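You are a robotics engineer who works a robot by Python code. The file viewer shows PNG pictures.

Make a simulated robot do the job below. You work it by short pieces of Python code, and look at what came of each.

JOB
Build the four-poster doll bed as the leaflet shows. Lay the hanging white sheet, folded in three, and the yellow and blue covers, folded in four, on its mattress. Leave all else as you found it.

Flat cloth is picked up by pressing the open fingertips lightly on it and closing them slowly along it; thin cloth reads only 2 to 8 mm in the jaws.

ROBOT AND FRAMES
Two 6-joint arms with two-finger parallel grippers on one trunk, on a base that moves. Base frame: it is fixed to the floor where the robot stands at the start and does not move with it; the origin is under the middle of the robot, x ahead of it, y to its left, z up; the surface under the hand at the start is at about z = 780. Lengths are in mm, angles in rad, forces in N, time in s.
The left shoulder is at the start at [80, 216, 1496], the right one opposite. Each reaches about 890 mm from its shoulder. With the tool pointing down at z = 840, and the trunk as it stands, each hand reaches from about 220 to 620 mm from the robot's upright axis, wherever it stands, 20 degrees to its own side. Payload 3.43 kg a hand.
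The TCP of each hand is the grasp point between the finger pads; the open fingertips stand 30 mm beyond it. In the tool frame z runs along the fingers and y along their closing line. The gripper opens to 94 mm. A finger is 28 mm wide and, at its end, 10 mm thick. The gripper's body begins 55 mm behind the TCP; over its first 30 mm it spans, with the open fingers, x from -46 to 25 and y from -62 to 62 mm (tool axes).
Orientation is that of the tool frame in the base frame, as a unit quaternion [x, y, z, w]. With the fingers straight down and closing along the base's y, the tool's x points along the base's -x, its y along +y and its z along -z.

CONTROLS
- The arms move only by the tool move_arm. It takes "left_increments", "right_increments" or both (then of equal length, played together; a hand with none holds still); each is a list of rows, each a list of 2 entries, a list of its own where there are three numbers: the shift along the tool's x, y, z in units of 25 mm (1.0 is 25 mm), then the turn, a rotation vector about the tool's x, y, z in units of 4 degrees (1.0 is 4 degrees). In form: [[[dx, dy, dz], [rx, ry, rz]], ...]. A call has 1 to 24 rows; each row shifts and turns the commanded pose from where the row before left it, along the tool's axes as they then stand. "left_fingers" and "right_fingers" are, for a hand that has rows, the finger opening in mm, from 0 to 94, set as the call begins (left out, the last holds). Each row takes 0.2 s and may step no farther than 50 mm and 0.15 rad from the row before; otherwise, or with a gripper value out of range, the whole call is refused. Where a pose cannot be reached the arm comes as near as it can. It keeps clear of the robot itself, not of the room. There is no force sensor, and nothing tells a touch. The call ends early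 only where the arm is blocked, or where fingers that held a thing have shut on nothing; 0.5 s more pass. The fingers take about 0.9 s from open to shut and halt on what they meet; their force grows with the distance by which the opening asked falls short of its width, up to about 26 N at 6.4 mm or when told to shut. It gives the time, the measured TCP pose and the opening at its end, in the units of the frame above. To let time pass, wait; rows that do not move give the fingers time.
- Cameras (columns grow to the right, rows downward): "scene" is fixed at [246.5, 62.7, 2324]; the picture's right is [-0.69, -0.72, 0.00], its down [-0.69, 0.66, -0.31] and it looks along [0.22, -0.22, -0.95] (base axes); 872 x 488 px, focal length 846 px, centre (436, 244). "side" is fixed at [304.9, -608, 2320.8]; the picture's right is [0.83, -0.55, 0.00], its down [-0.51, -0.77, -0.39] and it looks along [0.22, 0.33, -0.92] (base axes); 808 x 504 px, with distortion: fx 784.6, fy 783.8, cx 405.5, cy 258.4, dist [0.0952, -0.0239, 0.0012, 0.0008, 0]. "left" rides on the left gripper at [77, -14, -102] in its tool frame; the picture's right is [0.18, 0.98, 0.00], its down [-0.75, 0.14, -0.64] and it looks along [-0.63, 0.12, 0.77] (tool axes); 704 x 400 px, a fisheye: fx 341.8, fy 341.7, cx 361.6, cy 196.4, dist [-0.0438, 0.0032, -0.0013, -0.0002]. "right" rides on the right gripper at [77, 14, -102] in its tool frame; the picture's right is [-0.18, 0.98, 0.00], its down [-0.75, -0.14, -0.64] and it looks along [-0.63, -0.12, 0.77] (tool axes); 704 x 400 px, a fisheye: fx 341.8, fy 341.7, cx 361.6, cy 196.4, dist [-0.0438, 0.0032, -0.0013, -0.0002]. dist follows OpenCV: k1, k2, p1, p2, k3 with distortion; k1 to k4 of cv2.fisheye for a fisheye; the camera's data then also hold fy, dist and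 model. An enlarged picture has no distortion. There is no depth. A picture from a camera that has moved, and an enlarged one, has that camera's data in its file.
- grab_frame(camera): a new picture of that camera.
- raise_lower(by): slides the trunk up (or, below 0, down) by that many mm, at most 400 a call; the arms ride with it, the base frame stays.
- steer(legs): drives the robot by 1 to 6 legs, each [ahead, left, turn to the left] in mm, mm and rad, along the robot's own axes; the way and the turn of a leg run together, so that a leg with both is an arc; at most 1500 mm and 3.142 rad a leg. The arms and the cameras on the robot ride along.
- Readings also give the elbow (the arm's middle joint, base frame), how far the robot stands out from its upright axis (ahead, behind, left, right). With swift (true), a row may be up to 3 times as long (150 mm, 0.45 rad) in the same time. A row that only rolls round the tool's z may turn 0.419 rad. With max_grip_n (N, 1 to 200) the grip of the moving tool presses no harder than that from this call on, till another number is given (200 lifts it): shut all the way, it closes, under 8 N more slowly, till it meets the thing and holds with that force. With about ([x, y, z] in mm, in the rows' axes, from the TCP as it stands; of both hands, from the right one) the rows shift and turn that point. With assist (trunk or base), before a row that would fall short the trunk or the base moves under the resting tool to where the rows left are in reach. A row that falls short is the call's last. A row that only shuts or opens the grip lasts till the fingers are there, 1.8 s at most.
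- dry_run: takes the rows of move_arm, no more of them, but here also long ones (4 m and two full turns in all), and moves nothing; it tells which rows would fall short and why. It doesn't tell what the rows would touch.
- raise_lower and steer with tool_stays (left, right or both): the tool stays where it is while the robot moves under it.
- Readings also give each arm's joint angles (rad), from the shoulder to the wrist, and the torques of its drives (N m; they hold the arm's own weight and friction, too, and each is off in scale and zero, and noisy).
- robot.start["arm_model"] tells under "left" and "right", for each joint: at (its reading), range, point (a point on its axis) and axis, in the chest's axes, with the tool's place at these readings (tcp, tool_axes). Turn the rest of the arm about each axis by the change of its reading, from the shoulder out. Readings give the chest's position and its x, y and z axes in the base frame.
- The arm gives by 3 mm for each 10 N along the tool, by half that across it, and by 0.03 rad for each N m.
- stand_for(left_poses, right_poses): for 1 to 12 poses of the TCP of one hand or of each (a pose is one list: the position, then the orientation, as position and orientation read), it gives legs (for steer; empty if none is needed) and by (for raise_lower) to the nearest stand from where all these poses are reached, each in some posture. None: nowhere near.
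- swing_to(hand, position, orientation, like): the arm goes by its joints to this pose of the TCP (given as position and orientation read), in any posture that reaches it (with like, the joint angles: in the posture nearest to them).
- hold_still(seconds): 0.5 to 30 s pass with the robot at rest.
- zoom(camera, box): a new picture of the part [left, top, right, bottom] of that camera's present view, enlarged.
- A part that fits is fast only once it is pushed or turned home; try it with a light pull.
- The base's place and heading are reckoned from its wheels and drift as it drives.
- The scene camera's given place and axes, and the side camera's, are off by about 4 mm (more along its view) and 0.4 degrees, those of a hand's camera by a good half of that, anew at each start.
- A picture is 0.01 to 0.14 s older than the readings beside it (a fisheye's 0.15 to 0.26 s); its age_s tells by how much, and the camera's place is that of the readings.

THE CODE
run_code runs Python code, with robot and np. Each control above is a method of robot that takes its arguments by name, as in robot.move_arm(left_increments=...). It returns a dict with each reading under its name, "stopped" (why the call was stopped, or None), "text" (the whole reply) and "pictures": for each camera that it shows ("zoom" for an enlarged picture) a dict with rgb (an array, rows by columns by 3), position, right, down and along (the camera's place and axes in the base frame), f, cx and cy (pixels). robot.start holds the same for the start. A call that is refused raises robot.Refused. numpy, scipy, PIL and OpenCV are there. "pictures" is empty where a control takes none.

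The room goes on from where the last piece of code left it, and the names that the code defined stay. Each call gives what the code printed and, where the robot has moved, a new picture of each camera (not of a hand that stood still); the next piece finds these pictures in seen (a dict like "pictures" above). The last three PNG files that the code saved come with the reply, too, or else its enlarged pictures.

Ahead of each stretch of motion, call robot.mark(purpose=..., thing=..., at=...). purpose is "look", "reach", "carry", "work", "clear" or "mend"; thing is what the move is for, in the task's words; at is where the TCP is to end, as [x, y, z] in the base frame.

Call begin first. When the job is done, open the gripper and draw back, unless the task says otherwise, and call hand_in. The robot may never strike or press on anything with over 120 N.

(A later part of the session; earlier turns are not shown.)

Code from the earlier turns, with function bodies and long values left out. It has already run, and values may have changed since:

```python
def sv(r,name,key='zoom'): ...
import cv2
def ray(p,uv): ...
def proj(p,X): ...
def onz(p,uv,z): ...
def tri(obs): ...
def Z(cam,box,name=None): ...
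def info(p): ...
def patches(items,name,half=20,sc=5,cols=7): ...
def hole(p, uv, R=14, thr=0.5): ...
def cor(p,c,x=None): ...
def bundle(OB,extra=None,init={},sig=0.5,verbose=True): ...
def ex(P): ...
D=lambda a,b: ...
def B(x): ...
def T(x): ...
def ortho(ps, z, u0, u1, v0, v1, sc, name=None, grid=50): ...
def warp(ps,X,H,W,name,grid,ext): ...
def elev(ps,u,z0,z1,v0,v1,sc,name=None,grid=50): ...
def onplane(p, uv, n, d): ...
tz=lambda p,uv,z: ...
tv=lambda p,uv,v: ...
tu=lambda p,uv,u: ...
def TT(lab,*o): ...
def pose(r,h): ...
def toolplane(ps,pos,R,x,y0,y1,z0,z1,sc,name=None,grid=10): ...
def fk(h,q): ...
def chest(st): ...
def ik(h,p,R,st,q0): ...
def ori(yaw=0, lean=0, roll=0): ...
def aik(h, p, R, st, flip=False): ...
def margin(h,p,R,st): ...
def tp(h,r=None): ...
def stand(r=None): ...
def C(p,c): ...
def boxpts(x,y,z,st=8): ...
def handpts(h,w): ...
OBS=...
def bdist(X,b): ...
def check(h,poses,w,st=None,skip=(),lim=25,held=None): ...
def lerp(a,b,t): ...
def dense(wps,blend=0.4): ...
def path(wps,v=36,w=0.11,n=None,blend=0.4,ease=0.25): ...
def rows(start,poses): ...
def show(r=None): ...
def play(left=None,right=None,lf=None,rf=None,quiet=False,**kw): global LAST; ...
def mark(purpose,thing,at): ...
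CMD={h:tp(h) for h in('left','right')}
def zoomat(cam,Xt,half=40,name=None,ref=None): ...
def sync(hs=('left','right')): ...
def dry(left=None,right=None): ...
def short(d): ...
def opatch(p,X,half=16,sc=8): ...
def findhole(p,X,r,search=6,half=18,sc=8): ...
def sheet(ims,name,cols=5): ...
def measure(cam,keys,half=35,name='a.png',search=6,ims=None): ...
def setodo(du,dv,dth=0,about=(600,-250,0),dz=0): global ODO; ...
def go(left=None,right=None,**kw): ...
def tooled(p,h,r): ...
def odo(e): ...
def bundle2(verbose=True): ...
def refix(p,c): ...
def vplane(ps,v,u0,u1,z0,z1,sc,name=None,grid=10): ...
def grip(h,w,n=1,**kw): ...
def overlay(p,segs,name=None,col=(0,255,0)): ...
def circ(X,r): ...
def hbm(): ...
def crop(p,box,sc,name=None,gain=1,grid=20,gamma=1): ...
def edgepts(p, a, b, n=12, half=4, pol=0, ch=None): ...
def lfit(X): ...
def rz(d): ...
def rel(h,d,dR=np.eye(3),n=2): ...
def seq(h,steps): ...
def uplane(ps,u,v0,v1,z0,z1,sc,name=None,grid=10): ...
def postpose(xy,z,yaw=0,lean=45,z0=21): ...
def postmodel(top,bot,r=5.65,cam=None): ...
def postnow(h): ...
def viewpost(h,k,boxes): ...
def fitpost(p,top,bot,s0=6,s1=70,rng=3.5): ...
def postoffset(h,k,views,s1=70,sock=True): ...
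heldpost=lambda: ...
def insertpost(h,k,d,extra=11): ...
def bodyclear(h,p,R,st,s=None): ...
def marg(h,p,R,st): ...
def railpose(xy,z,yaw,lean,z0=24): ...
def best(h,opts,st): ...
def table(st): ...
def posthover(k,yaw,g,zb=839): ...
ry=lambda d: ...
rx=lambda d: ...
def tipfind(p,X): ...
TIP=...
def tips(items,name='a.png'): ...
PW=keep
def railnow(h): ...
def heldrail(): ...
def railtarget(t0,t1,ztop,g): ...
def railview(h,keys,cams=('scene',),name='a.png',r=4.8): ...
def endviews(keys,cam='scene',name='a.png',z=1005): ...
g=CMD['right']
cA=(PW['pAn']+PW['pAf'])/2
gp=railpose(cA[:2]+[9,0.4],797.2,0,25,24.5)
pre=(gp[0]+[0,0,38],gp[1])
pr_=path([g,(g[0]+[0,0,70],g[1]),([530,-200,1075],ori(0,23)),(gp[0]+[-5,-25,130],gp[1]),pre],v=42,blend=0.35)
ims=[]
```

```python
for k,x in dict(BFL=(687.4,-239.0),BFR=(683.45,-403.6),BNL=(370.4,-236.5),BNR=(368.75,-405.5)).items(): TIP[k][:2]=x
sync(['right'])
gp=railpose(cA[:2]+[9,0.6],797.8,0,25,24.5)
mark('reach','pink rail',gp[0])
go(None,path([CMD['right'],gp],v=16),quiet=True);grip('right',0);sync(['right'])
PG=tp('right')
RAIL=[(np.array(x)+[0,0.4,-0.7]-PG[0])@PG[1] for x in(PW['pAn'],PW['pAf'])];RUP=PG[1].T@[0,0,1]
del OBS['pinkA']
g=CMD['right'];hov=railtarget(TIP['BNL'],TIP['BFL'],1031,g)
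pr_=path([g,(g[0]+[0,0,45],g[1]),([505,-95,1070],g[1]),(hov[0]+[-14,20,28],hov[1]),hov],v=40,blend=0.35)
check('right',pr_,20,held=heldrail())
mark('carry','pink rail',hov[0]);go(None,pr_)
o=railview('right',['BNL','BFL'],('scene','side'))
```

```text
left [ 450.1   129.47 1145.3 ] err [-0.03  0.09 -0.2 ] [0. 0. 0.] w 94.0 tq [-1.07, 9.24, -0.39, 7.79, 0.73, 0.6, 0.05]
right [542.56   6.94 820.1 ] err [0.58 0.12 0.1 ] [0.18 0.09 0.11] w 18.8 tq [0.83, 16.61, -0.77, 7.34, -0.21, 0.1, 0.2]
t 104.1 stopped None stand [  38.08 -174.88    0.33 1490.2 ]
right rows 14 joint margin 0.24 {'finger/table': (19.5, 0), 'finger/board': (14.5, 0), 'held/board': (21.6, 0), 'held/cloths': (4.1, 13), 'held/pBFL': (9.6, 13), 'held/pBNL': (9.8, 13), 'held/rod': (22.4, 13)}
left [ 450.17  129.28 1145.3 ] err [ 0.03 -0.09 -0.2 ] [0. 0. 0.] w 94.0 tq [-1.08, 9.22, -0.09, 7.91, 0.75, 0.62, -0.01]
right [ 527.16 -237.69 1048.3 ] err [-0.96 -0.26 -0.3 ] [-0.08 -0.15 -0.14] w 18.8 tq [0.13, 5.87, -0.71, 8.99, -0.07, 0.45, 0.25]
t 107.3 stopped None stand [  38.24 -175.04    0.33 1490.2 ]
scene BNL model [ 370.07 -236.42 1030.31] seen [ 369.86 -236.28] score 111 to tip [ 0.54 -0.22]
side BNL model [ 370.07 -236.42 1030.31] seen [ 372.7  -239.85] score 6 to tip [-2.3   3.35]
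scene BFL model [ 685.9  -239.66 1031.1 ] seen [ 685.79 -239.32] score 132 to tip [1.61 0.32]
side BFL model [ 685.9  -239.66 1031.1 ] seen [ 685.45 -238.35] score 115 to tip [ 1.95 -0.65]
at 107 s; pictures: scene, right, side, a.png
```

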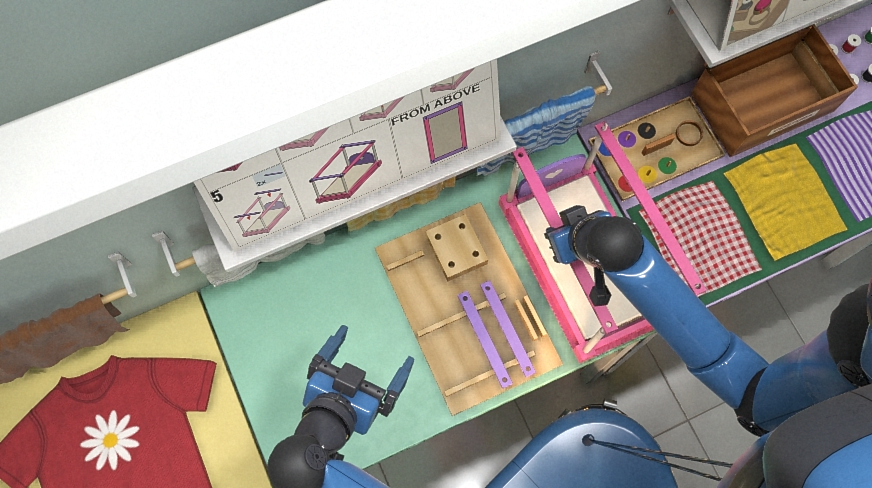

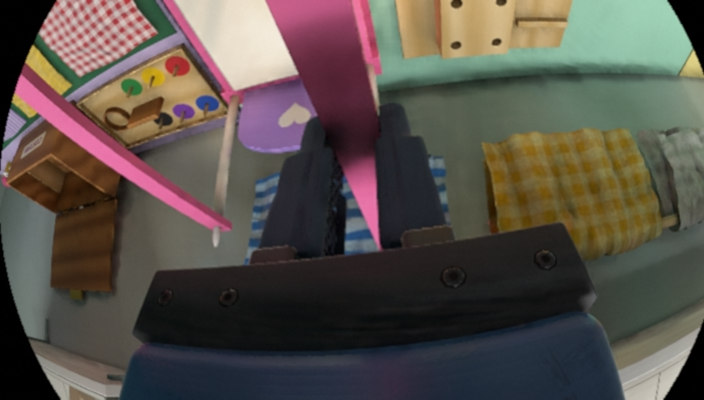

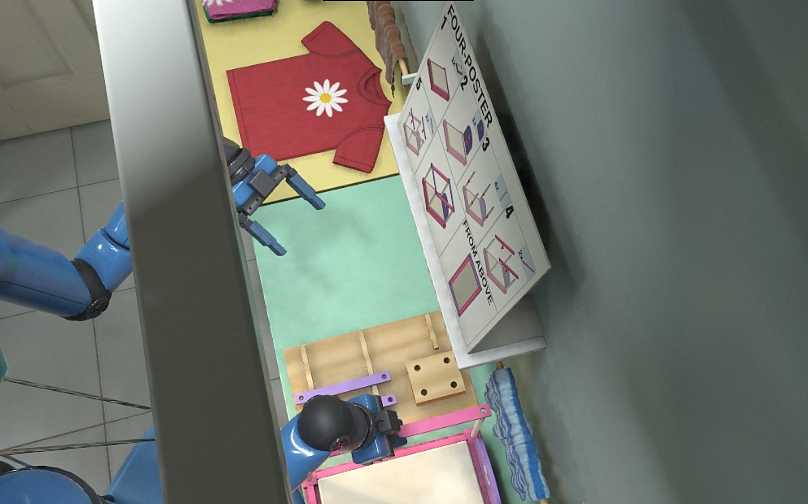

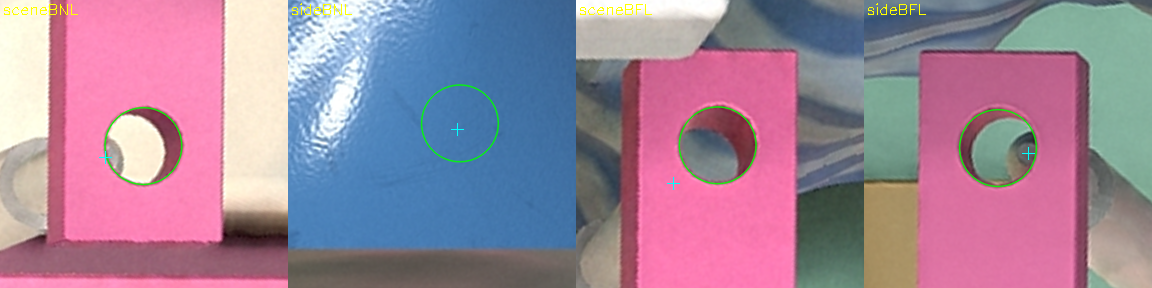

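```python
mark('carry','pink rail',CMD['right'][0]-[0,0,39])
go(None,seq('right',[([1.5,-0.5,-6],2),([0,0,-18],4)]));print(railnow('right'))
endviews(['BNL','BFL'])
```

```text
left [ 449.73  129.34 1145.4 ] err [-0.41 -0.04 -0.1 ] [0. 0. 0.] w 94.0 tq [-0.99, 9.11, -0.23, 7.97, 0.73, 0.62, 0.0]
right [ 527.67 -237.62 1025.5 ] err [-1.96  0.3   0.9 ] [-0.09 -0.04 -0.14] w 18.8 tq [1.44, 5.8, -0.71, 8.38, -0.03, 0.77, 0.17]
t 108.8 stopped None stand [  37.57 -174.95    0.33 1490.2 ]
[array([ 370.54, -236.34, 1007.81]), array([ 686.37, -239.61, 1008.  ])]
at 109 s; pictures: scene, right, side, a.png
```

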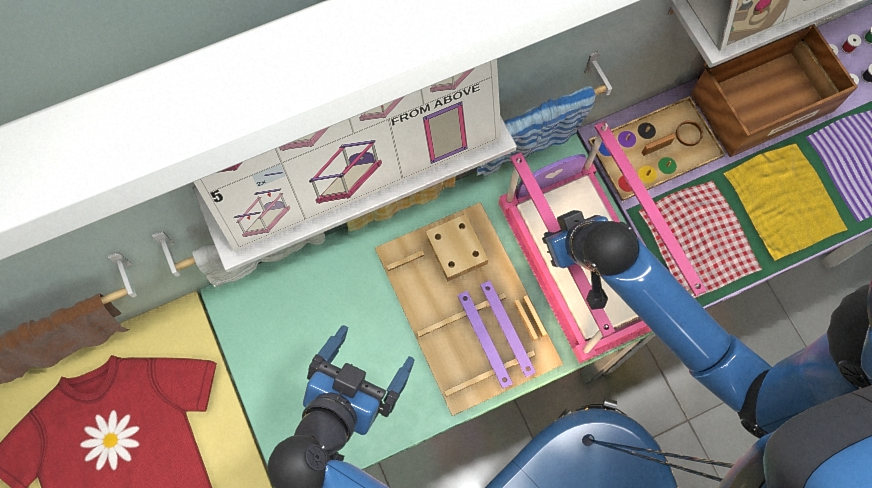

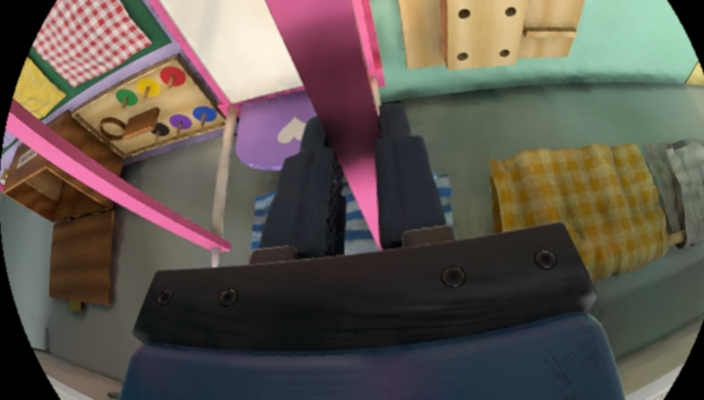

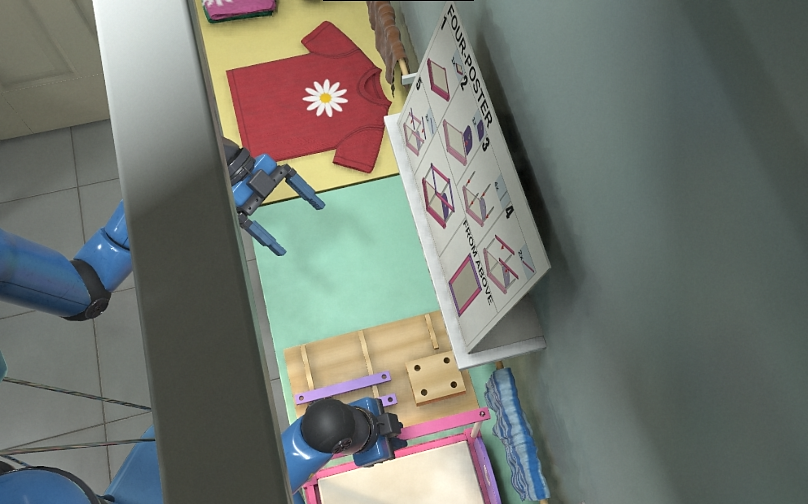

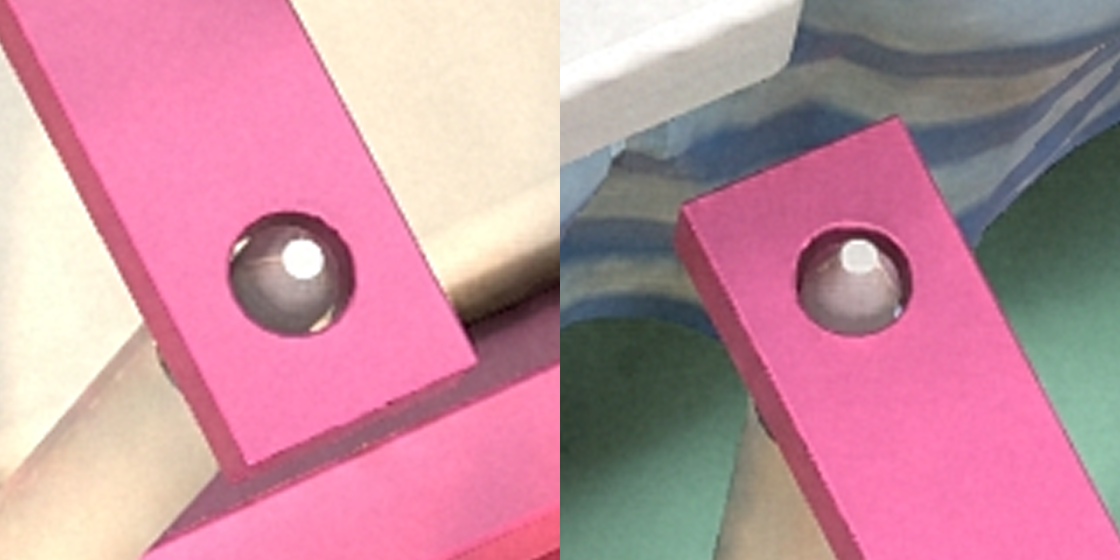

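```python
go(None,seq('right',[([0.5,0,-15],4),([0.5,0,-3.5],2)]));print(railnow('right'))
OBS['railL']=((358,700),(-249.5,-226.5),(985,994))
mark('clear','pink rail',CMD['right'][0]+[0,0,50])
grip('right',32,quiet=True);sync()
endviews(['BNL','BFL'],z=995)
cU=(PW['uBn']+PW['uBf'])/2;cV=(PW['uAn']+PW['uAf'])/2
for l in(0,8,15):
    for c in(cU,cV):
        print(l,c[1],end=' ');check('right',[railpose(c[:2],798,0,l,22)],30,lim=40,skip=('table','board','purA','purB'))
    for y in(90,-90):
        ps=[railpose((685.5,-321.3),z,y,l,22) for z in(1030,995)];print('  far',y,[round(marg('right',*p,stand()),2) for p in ps],end=' ');check('right',ps,26,skip=('cloths',))
```

```text
left [ 446.91  129.53 1146.1 ] err [-3.23  0.16  0.6 ] [-0.02 -0.26 -0.08] w 94.0 tq [-0.78, 8.93, -0.44, 7.99, 0.71, 0.59, 0.03]
right [ 524.5  -237.33 1012.7 ] err [-6.12  0.59  6.6 ] [-0.01 -0.39 -0.26] w 18.8 tq [2.22, 5.2, -0.84, 3.57, -0.42, 1.32, 0.23]
t 110.3 stopped None stand [  33.9  -174.74    0.33 1490.3 ]
[array([ 367.49, -235.71,  994.05]), array([ 683.31, -239.63,  996.17])]
0 -130.27915183554154 right rows 1 joint margin 0.66 {'fore/pBNL': (11.6, 0), 'fore/railL': (27.8, 0)}
0 -83.21893108495999 right rows 1 joint margin 0.60 {'fore/pBNL': (32.2, 0)}
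  far 90 [np.float64(0.08), np.float64(0.18)] right rows 2 joint margin 0.08 {'finger/rod': (6.7, 0), 'body/rod': (13.0, 1)}
  far -90 [np.float64(0.08), np.float64(0.18)] right rows 2 joint margin 0.08 {'cam/shelf': (19.7, 0), 'finger/rod': (6.7, 0), 'body/rod': (13.0, 1)}
8 -130.27915183554154 right rows 1 joint margin 0.76 {'fore/pBNL': (8.4, 0), 'fore/railL': (23.4, 0)}
8 -83.21893108495999 right rows 1 joint margin 0.68 {'fore/pBNL': (30.2, 0)}
  far 90 [np.float64(0.09), np.float64(0.19)] right rows 2 joint margin 0.09 {'finger/rod': (6.7, 0), 'body/rod': (8.9, 1)}
  far -90 [np.float64(0.08), np.float64(0.18)] right rows 2 joint margin 0.08 {'cam/shelf': (7.0, 0), 'cam/leaflet': (24.9, 0), 'finger/rod': (6.7, 0), 'cam/brk1': (18.6, 0), 'body/rod': (8.9, 1)}
15 -130.27915183554154 right rows 1 joint margin 0.74 {'fore/pBNL': (9.0, 0), 'fore/railL': (20.0, 0)}
15 -83.21893108495999 right rows 1 joint margin 0.72 {'fore/pBNL': (32.4, 0)}
  far 90 [np.float64(0.09), np.float64(0.19)] right rows 2 joint margin 0.09 {'finger/rod': (6.7, 0), 'body/rod': (4.2, 1)}
  far -90 [np.float64(0.08), np.float64(0.17)] right rows 2 joint margin 0.08 {'cam/shelf': (9.5, 0), 'finger/rod': (6.7, 0), 'cam/brk1': (11.1, 0), 'body/rod': (4.2, 1)}
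at 112 s; pictures: scene, right, side, a.png
```

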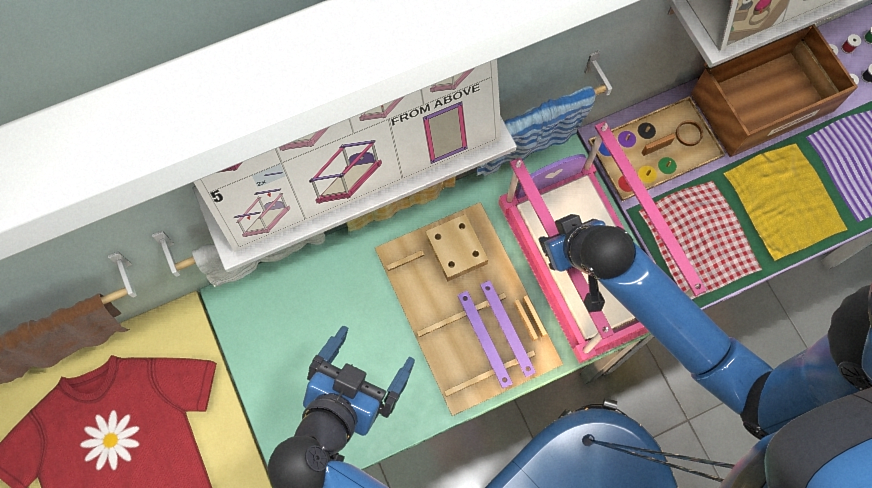

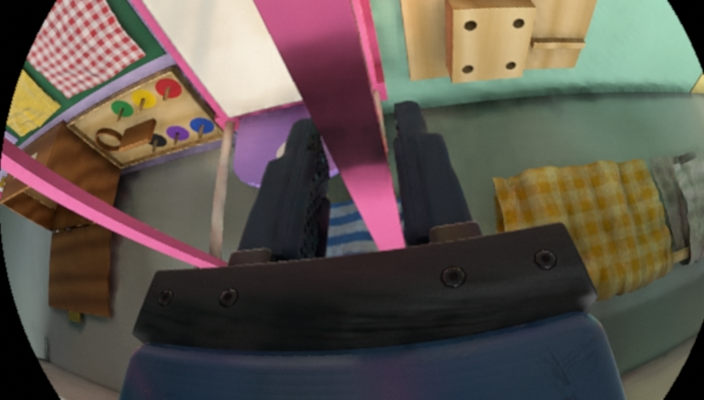

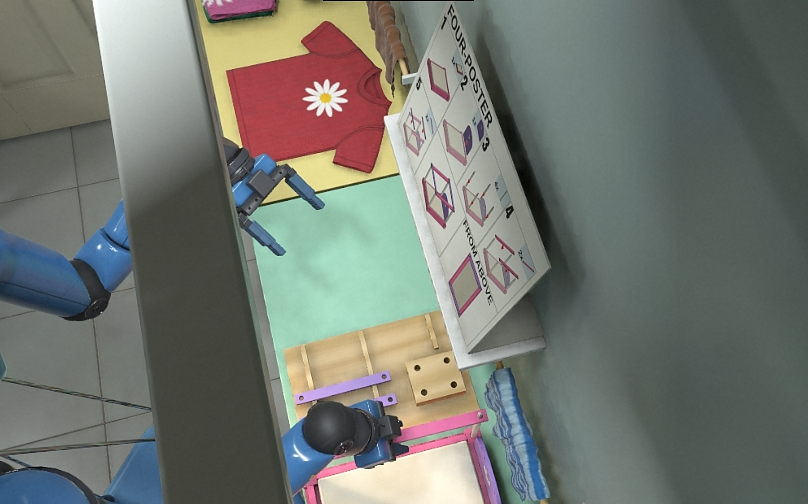

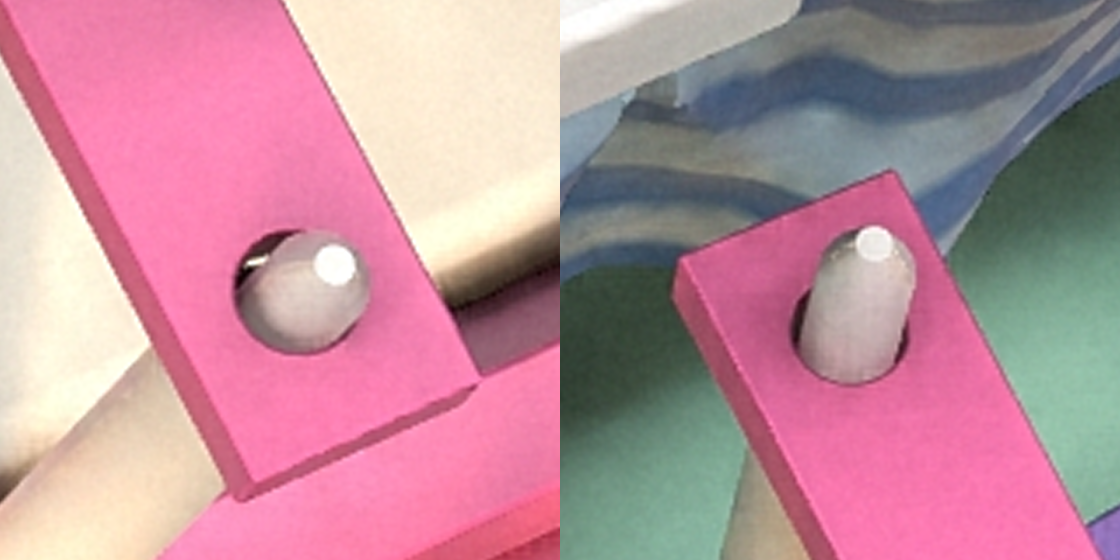

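```python
g=CMD['right']
gp=railpose(cV[:2]+[0,0.3],798.5,0,0,22);pre=(gp[0]+[0,0,38],gp[1])
pr_=path([g,(g[0]+[0,0,66],g[1]),([490,-105,1050],ori(0,14)),(gp[0]+[0,0,110],gp[1]),pre],v=40,blend=0.35);check('right',pr_,32)
mark('reach','purple rail',pre[0]);go(None,pr_,rf=34)
ims=[];Mr=measure('right',['uAf','uBf'],ims=ims,name='b.png',search=8,half=45)
for k in('BFL','BNL'): TIP[k][0]-=2.5
tt=tips([('scene',k) for k in TIP]+[('side','BFL'),('side','BNL')])
```

```text
right rows 12 joint margin 0.15 {'finger/railL': (3.9, 0)}
left [ 450.14  129.38 1145.3 ] err [ 0.28  0.1  -0.2 ] [0. 0. 0.] w 94.0 tq [-0.69, 9.16, -0.19, 7.68, 0.73, 0.66, -0.01]
right [468.86 -82.62 858.2 ] err [ 0.38  0.29 -0.3 ] [ 0.08  0.25 -0.06] w 35.0 tq [1.39, 10.93, -0.69, 8.02, 0.24, -0.04, 0.15]
t 114.3 stopped None stand [  38.17 -174.85    0.33 1490.2 ]
right uAf [551.12 -82.78] d [-0.35  0.42] score 113
right uBf [ 549.32 -126.7 ] d [-2.58  3.52] score 27
scene BFL [ 682.73 -237.75 1013.4 ]
scene BFR [ 683.37 -403.6  1013.4 ]
scene BNL [ 370.82 -234.92 1013.4 ]
scene BNR [ 368.75 -405.42 1013.4 ]
side BFL [ 682.82 -237.83 1013.4 ]
side BNL [ 367.65 -235.67 1013.4 ]
at 114 s; pictures: scene, right, side, b.png, a.png
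```

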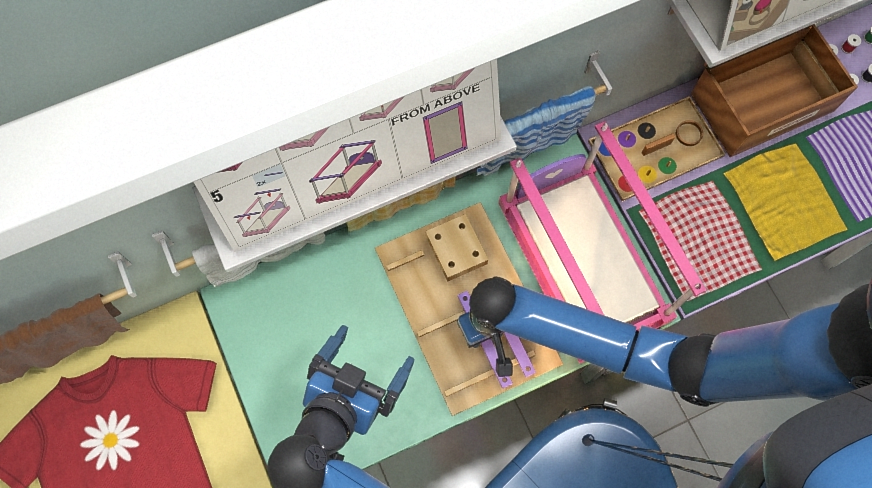

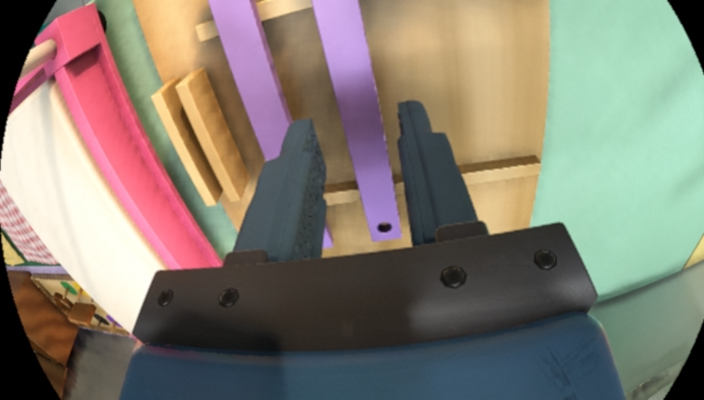

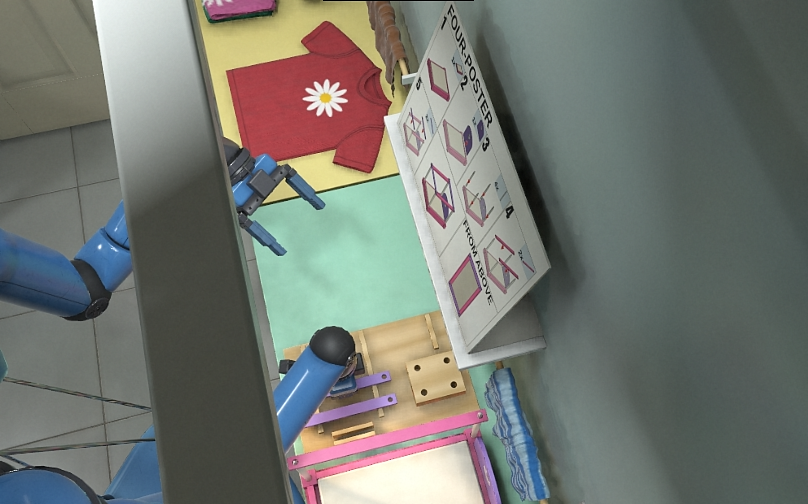

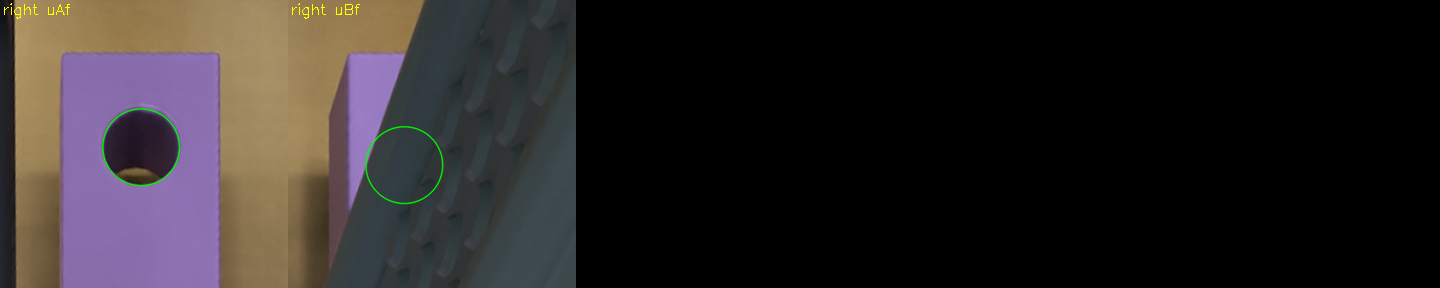

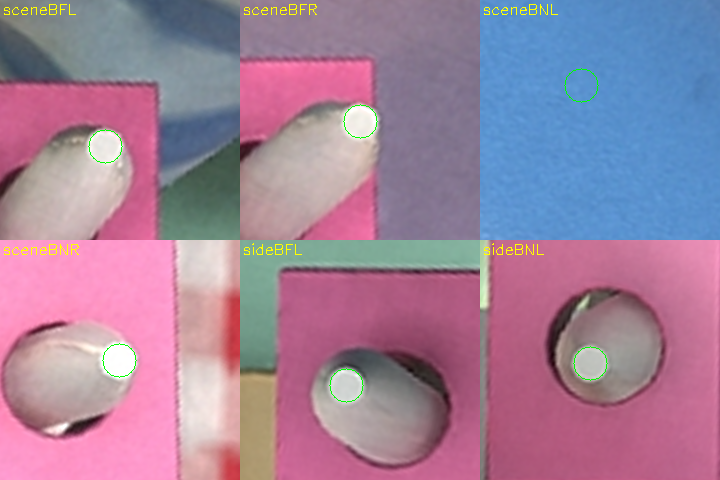

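```python
ims=[]
for k in('BFL','BFR','BNL','BNR'):
    X=np.r_[TIP[k][:2],995];p=C(zoomat('left',X,25),'left');uv=proj(p,B(X))[0].astype(int);print(k,uv)
    ims.append(crop(p,(uv[0]-200,uv[1]-200,uv[0]+200,uv[1]+200),1.2,grid=1000)[::-1,::-1])
sheet(ims,'a.png',2)
pz=C(Z('right',[0,0,704,400],'b.png'),'right')
```

```text
BFL [367 368]
BFR [373 374]
BNL [411 402]
BNR [408 390]
at 114 s; pictures: a.png, b.png
```

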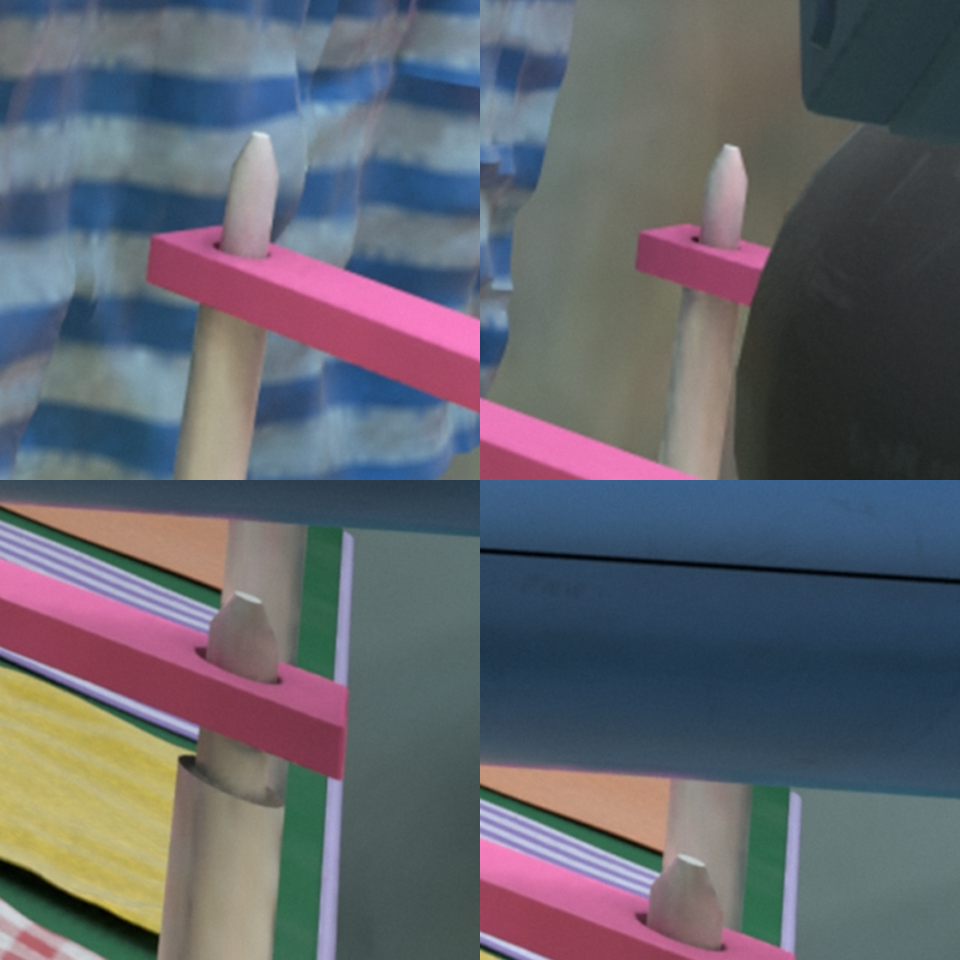

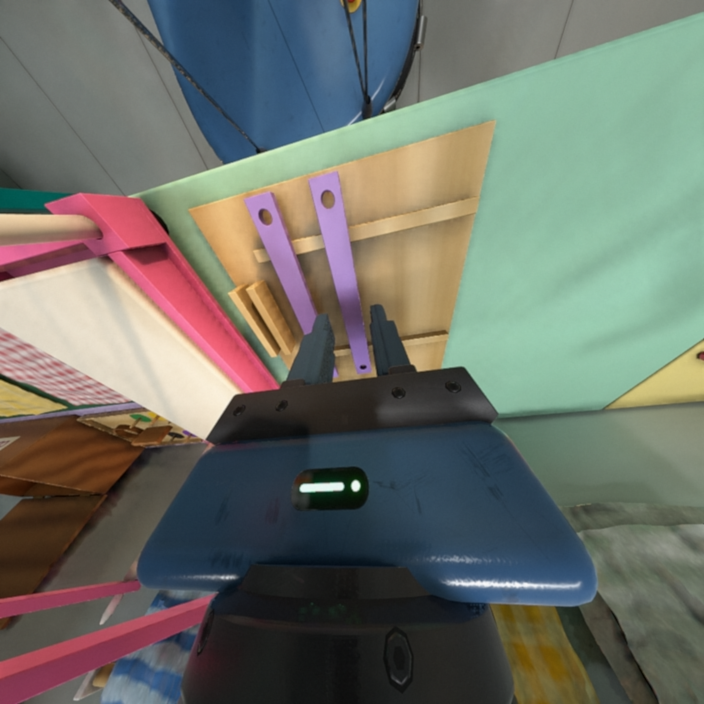

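```python
for k,x in dict(BFL=(682.8,-237.8),BFR=(683.4,-403.6),BNL=(367.65,-235.7),BNR=(368.75,-405.4)).items(): TIP[k][:2]=x
def sideviews(cam,keys,name='a.png',half=25):
    ims=[]
    for k in keys:
        X=np.r_[TIP[k][:2],995];p=C(zoomat(cam,X,half),cam)
        d=X-T(p['position']);n=np.array([d[1],-d[0],0]);n/=np.linalg.norm(n)
        sc=9;W,H=50*sc,60*sc;cc,rr=np.meshgrid(np.arange(W),np.arange(H))
        G=np.r_[X[:2],0]+(cc.ravel()/sc-25)[:,None]*n+np.c_[np.zeros((W*H,2)),1025-rr.ravel()/sc]
        im=warp([p],B(G),H,W,None,5,(965,1025,-25,25,sc));cv2.putText(im,k,(60,14),0,0.5,(255,255,0),1);ims.append(im)
        print(k,'depression %.1f'%np.degrees(np.arctan2(-d[2],np.hypot(*d[:2]))))
    sheet(ims,name,len(ims))
sideviews('left',['BFL','BFR','BNL'])
```

```text
BFL depression 14.7
BFR depression 11.8
BNL depression 17.9
at 114 s; pictures: a.png
```

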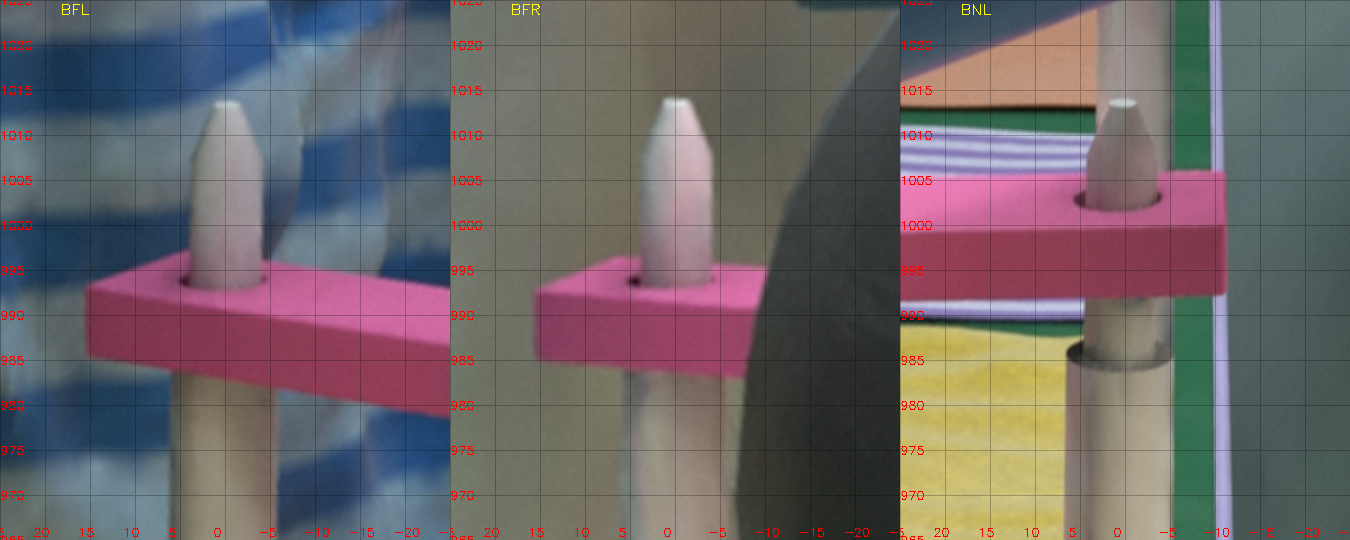

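```python
def presspose(X,yaw,lean):
    R=ori(yaw,lean);return np.array(X,float)-R@[13.5,0,29.7],R
OBS['railL']=((356,696),(-247,-226),(985,1003));OBS['railR']=((356,696),(-415.5,-394),(985,1000))
for k in TIP: OBS['p'+k]=((TIP[k][0]-5,TIP[k][0]+5),(TIP[k][1]-5,TIP[k][1]+5),(795,1014))
sync();g=CMD['right']
pp=presspose([396,-235.9,1009],-5,38)
pr_=path([g,(g[0]+[0,0,120],ori(0,8)),([440,-135,1070],ori(-3,28)),(pp[0]+[4,8,30],pp[1]),pp],v=42,blend=0.35);check('right',pr_,0)
check('right',[presspose([396,-235.9,993.5],-5,38)],0)
mark('reach','pink rail',pp[0]);go(None,pr_,rf=0)
sideviews('left',['BNL'],half=40);Z('scene',[540,290,680,370],'b.png');
```

```text
right rows 12 joint margin 0.13 {'finger/pBNL': (15.8, 11), 'finger/railL': (6.1, 11)}
right rows 1 joint margin 0.24 {'finger/pBNL': (5.0, 0), 'finger/railL': (-8.6, 0)}
left [ 450.04  129.34 1145.3 ] err [-0.09 -0.03  0.  ] [0. 0. 0.] w 94.0 tq [-1.07, 8.86, -0.23, 8.17, 0.71, 0.63, 0.0]
right [ 387.9  -236.37 1040.7 ] err [-0.48 -1.13 -0.02] [ 0.09 -0.3   0.14] w 0.0 tq [1.21, -2.71, -0.9, 8.98, -0.43, 0.18, 0.16]
t 117.1 stopped None stand [  38.08 -174.88    0.33 1490.2 ]
BNL depression 18.0
at 117 s; pictures: scene, right, side, a.png, b.png
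```

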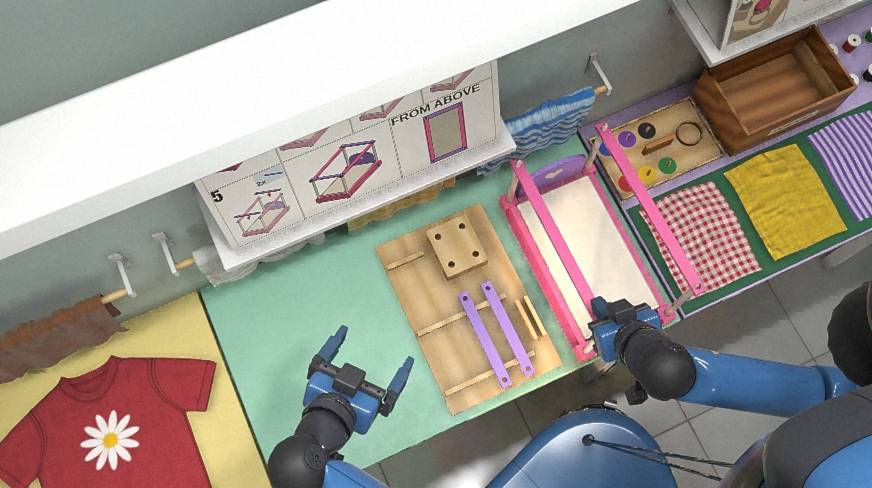

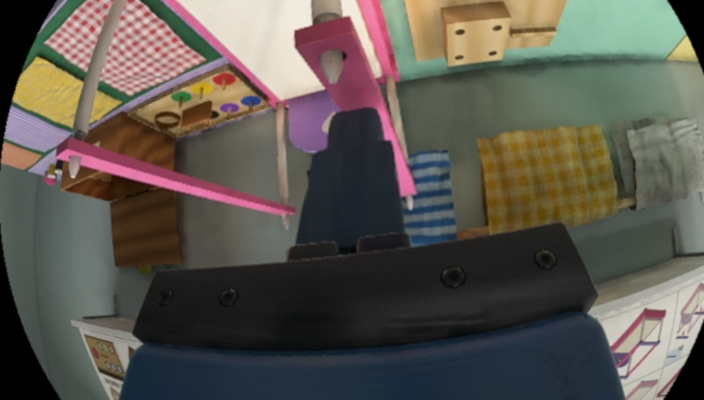

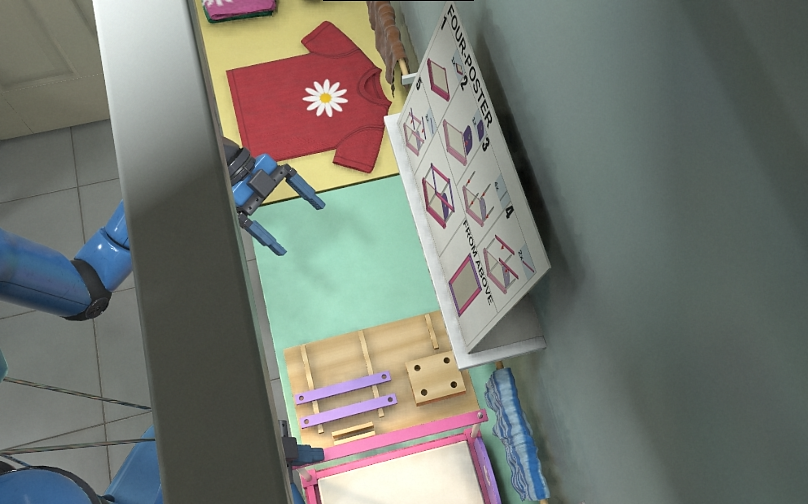

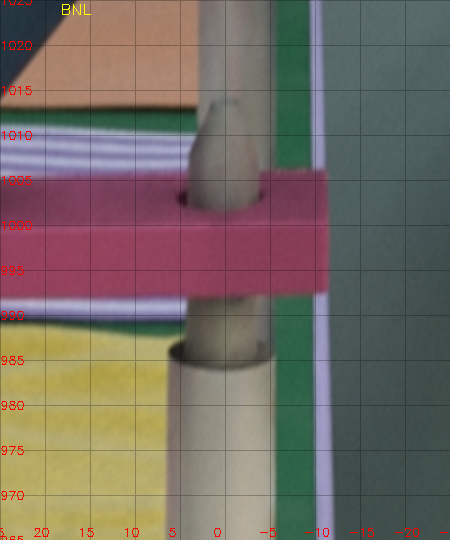

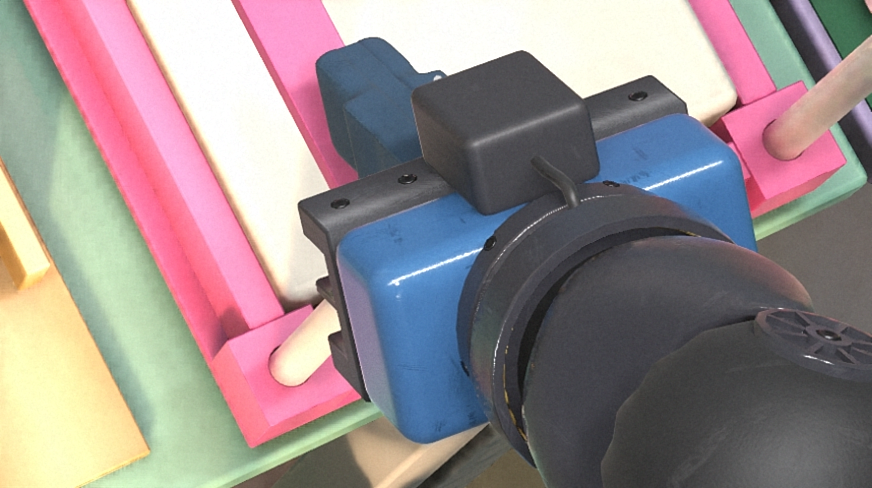

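```python
mark('work','pink rail',CMD['right'][0]-[0,0,15])
go(None,seq('right',[([0.5,1,-6],1),([3.5,0,-16],5)]))
sideviews('left',['BNL','BFL'],half=30);sideviews('right',['BNL','BNR'],'b.png',half=50)
```

```text
left [ 447.76  129.51 1145.9 ] err [-2.37  0.13  0.6 ] [ 0.01 -0.16 -0.11] w 94.0 tq [-0.84, 8.82, -0.08, 7.77, 0.74, 0.71, 0.0]
right [ 389.46 -233.82 1025.  ] err [-2.92  0.41  6.28] [ 0.26 -0.75  0.18] w 0.0 tq [0.52, -6.59, -0.61, 0.75, 1.54, -0.61, 0.25]
t 118.6 stopped None stand [  34.98 -174.79    0.33 1490.5 ]
BNL depression 18.0
BFL depression 14.8
BNL depression 31.9
BNR depression 15.6
at 119 s; pictures: scene, right, side, a.png, b.png
```

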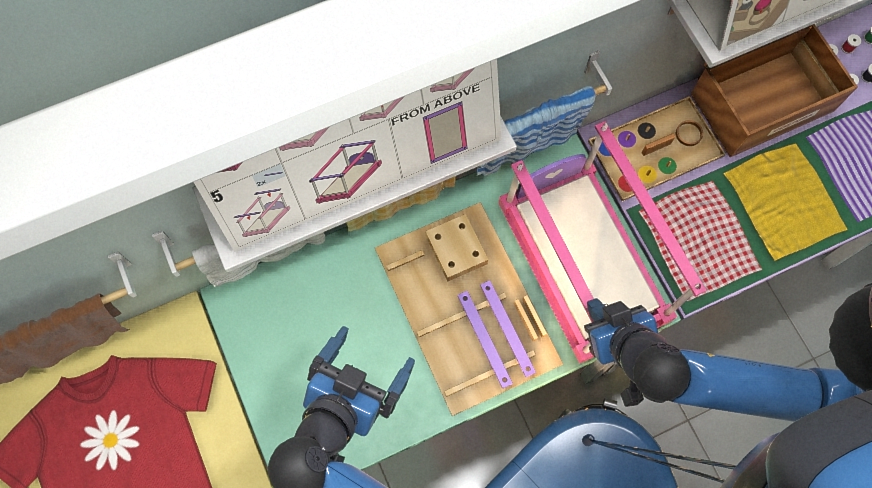

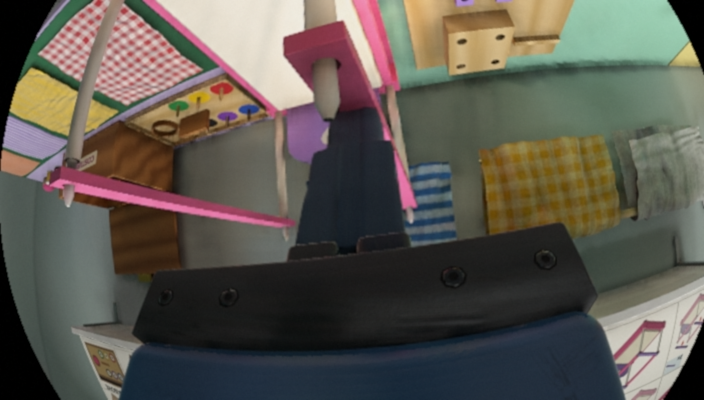

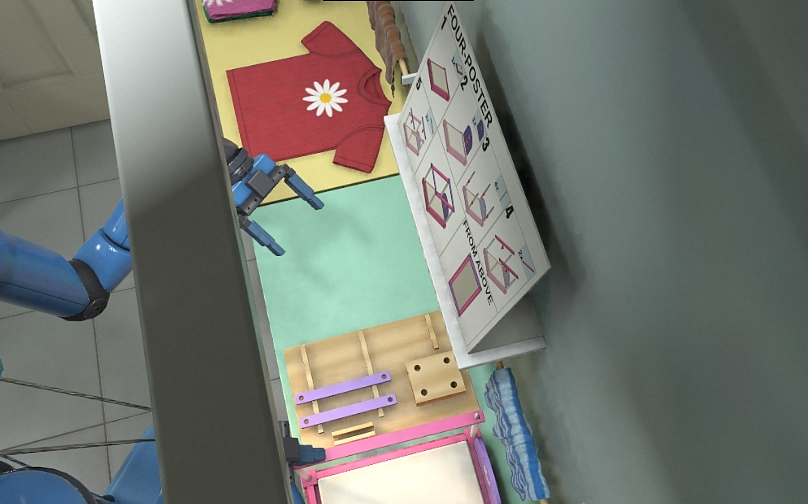

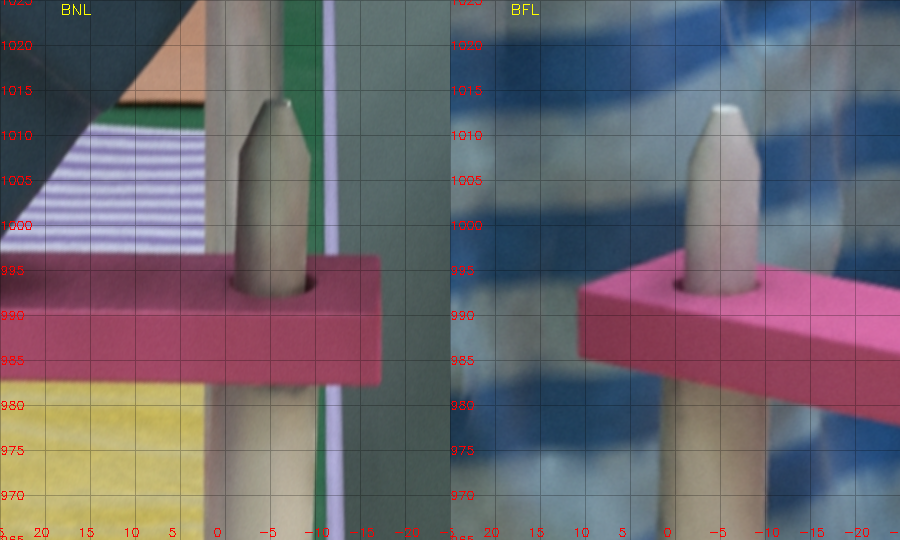

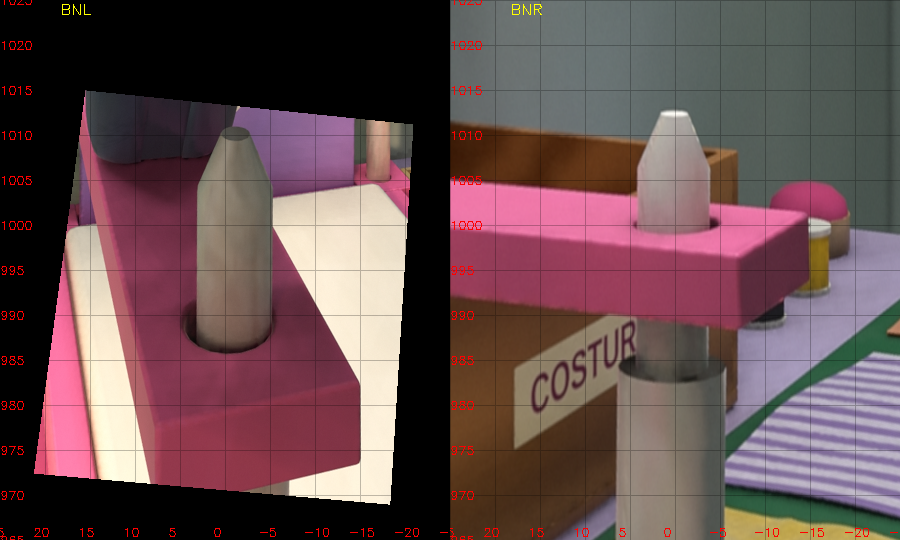

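```python
def postlean(keys=('BFL','BFR','BNL','BNR'),cams=('scene','side'),search=8,name='a.png'):
    ims=[];out={}
    for k in keys:
        for c in cams:
            if c=='side' and k[2]=='R': continue
            p=C(zoomat(c,TIP[k],41),c)
            im=opatch(p,TIP[k],14,12);f=im.astype(np.float32).min(2)
            yy,xx=np.mgrid[-30:31,-30:31];r_=np.hypot(xx,yy)/12
            K=(r_<1.35)/(r_<1.35).sum()-((r_>1.6)&(r_<2.4))/((r_>1.6)&(r_<2.4)).sum()
            cc=cv2.filter2D(f,-1,K.astype(np.float32));yy,xx=np.mgrid[:336,:336];cc[np.hypot(xx-168,yy-168)>search*12]=-1e9
            i,j=np.unravel_index(cc.argmax(),cc.shape);o=np.ascontiguousarray(im);cv2.circle(o,(int(j),int(i)),17,(0,255,0),1);cv2.putText(o,c+k,(2,14),0,0.5,(255,255,0),1)
            Y=np.array([TIP[k][0]+14-i/12,TIP[k][1]+14-j/12,TIP[k][2]]);print(c,k,Y[:2],'score %.0f'%cc[i,j]);ims.append(o);out[c,k]=Y
    sheet(ims,name,3);return out
postlean(['BFL'])
go(None,seq('right',[([7,-0.5,1.5],4)]))
postlean(['BFL']);sideviews('left',['BNL','BFL'],'b.png',half=30)
```

```text
scene BFL [ 676.63 -237.8 ] score 90
side BFL [ 676.72 -237.97] score 82
left [ 447.73  129.6  1146.  ] err [-2.41  0.23  0.7 ] [-0.04 -0.15 -0.03] w 94.0 tq [-0.84, 9.73, -0.35, 7.85, 0.73, 0.59, 0.05]
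right [ 395.31 -234.23 1025.3 ] err [-4.07  0.5   5.08] [ 0.28 -0.38  0.32] w 0.0 tq [2.49, -4.12, -0.73, 2.1, 0.37, 0.03, 0.16]
t 119.6 stopped None stand [  35.04 -174.66    0.33 1490.2 ]
scene BFL [ 677.22 -237.8 ] score 92
side BFL [ 677.3  -237.97] score 81
BNL depression 18.0
BFL depression 14.7
at 120 s; pictures: scene, right, side, a.png, b.png
```

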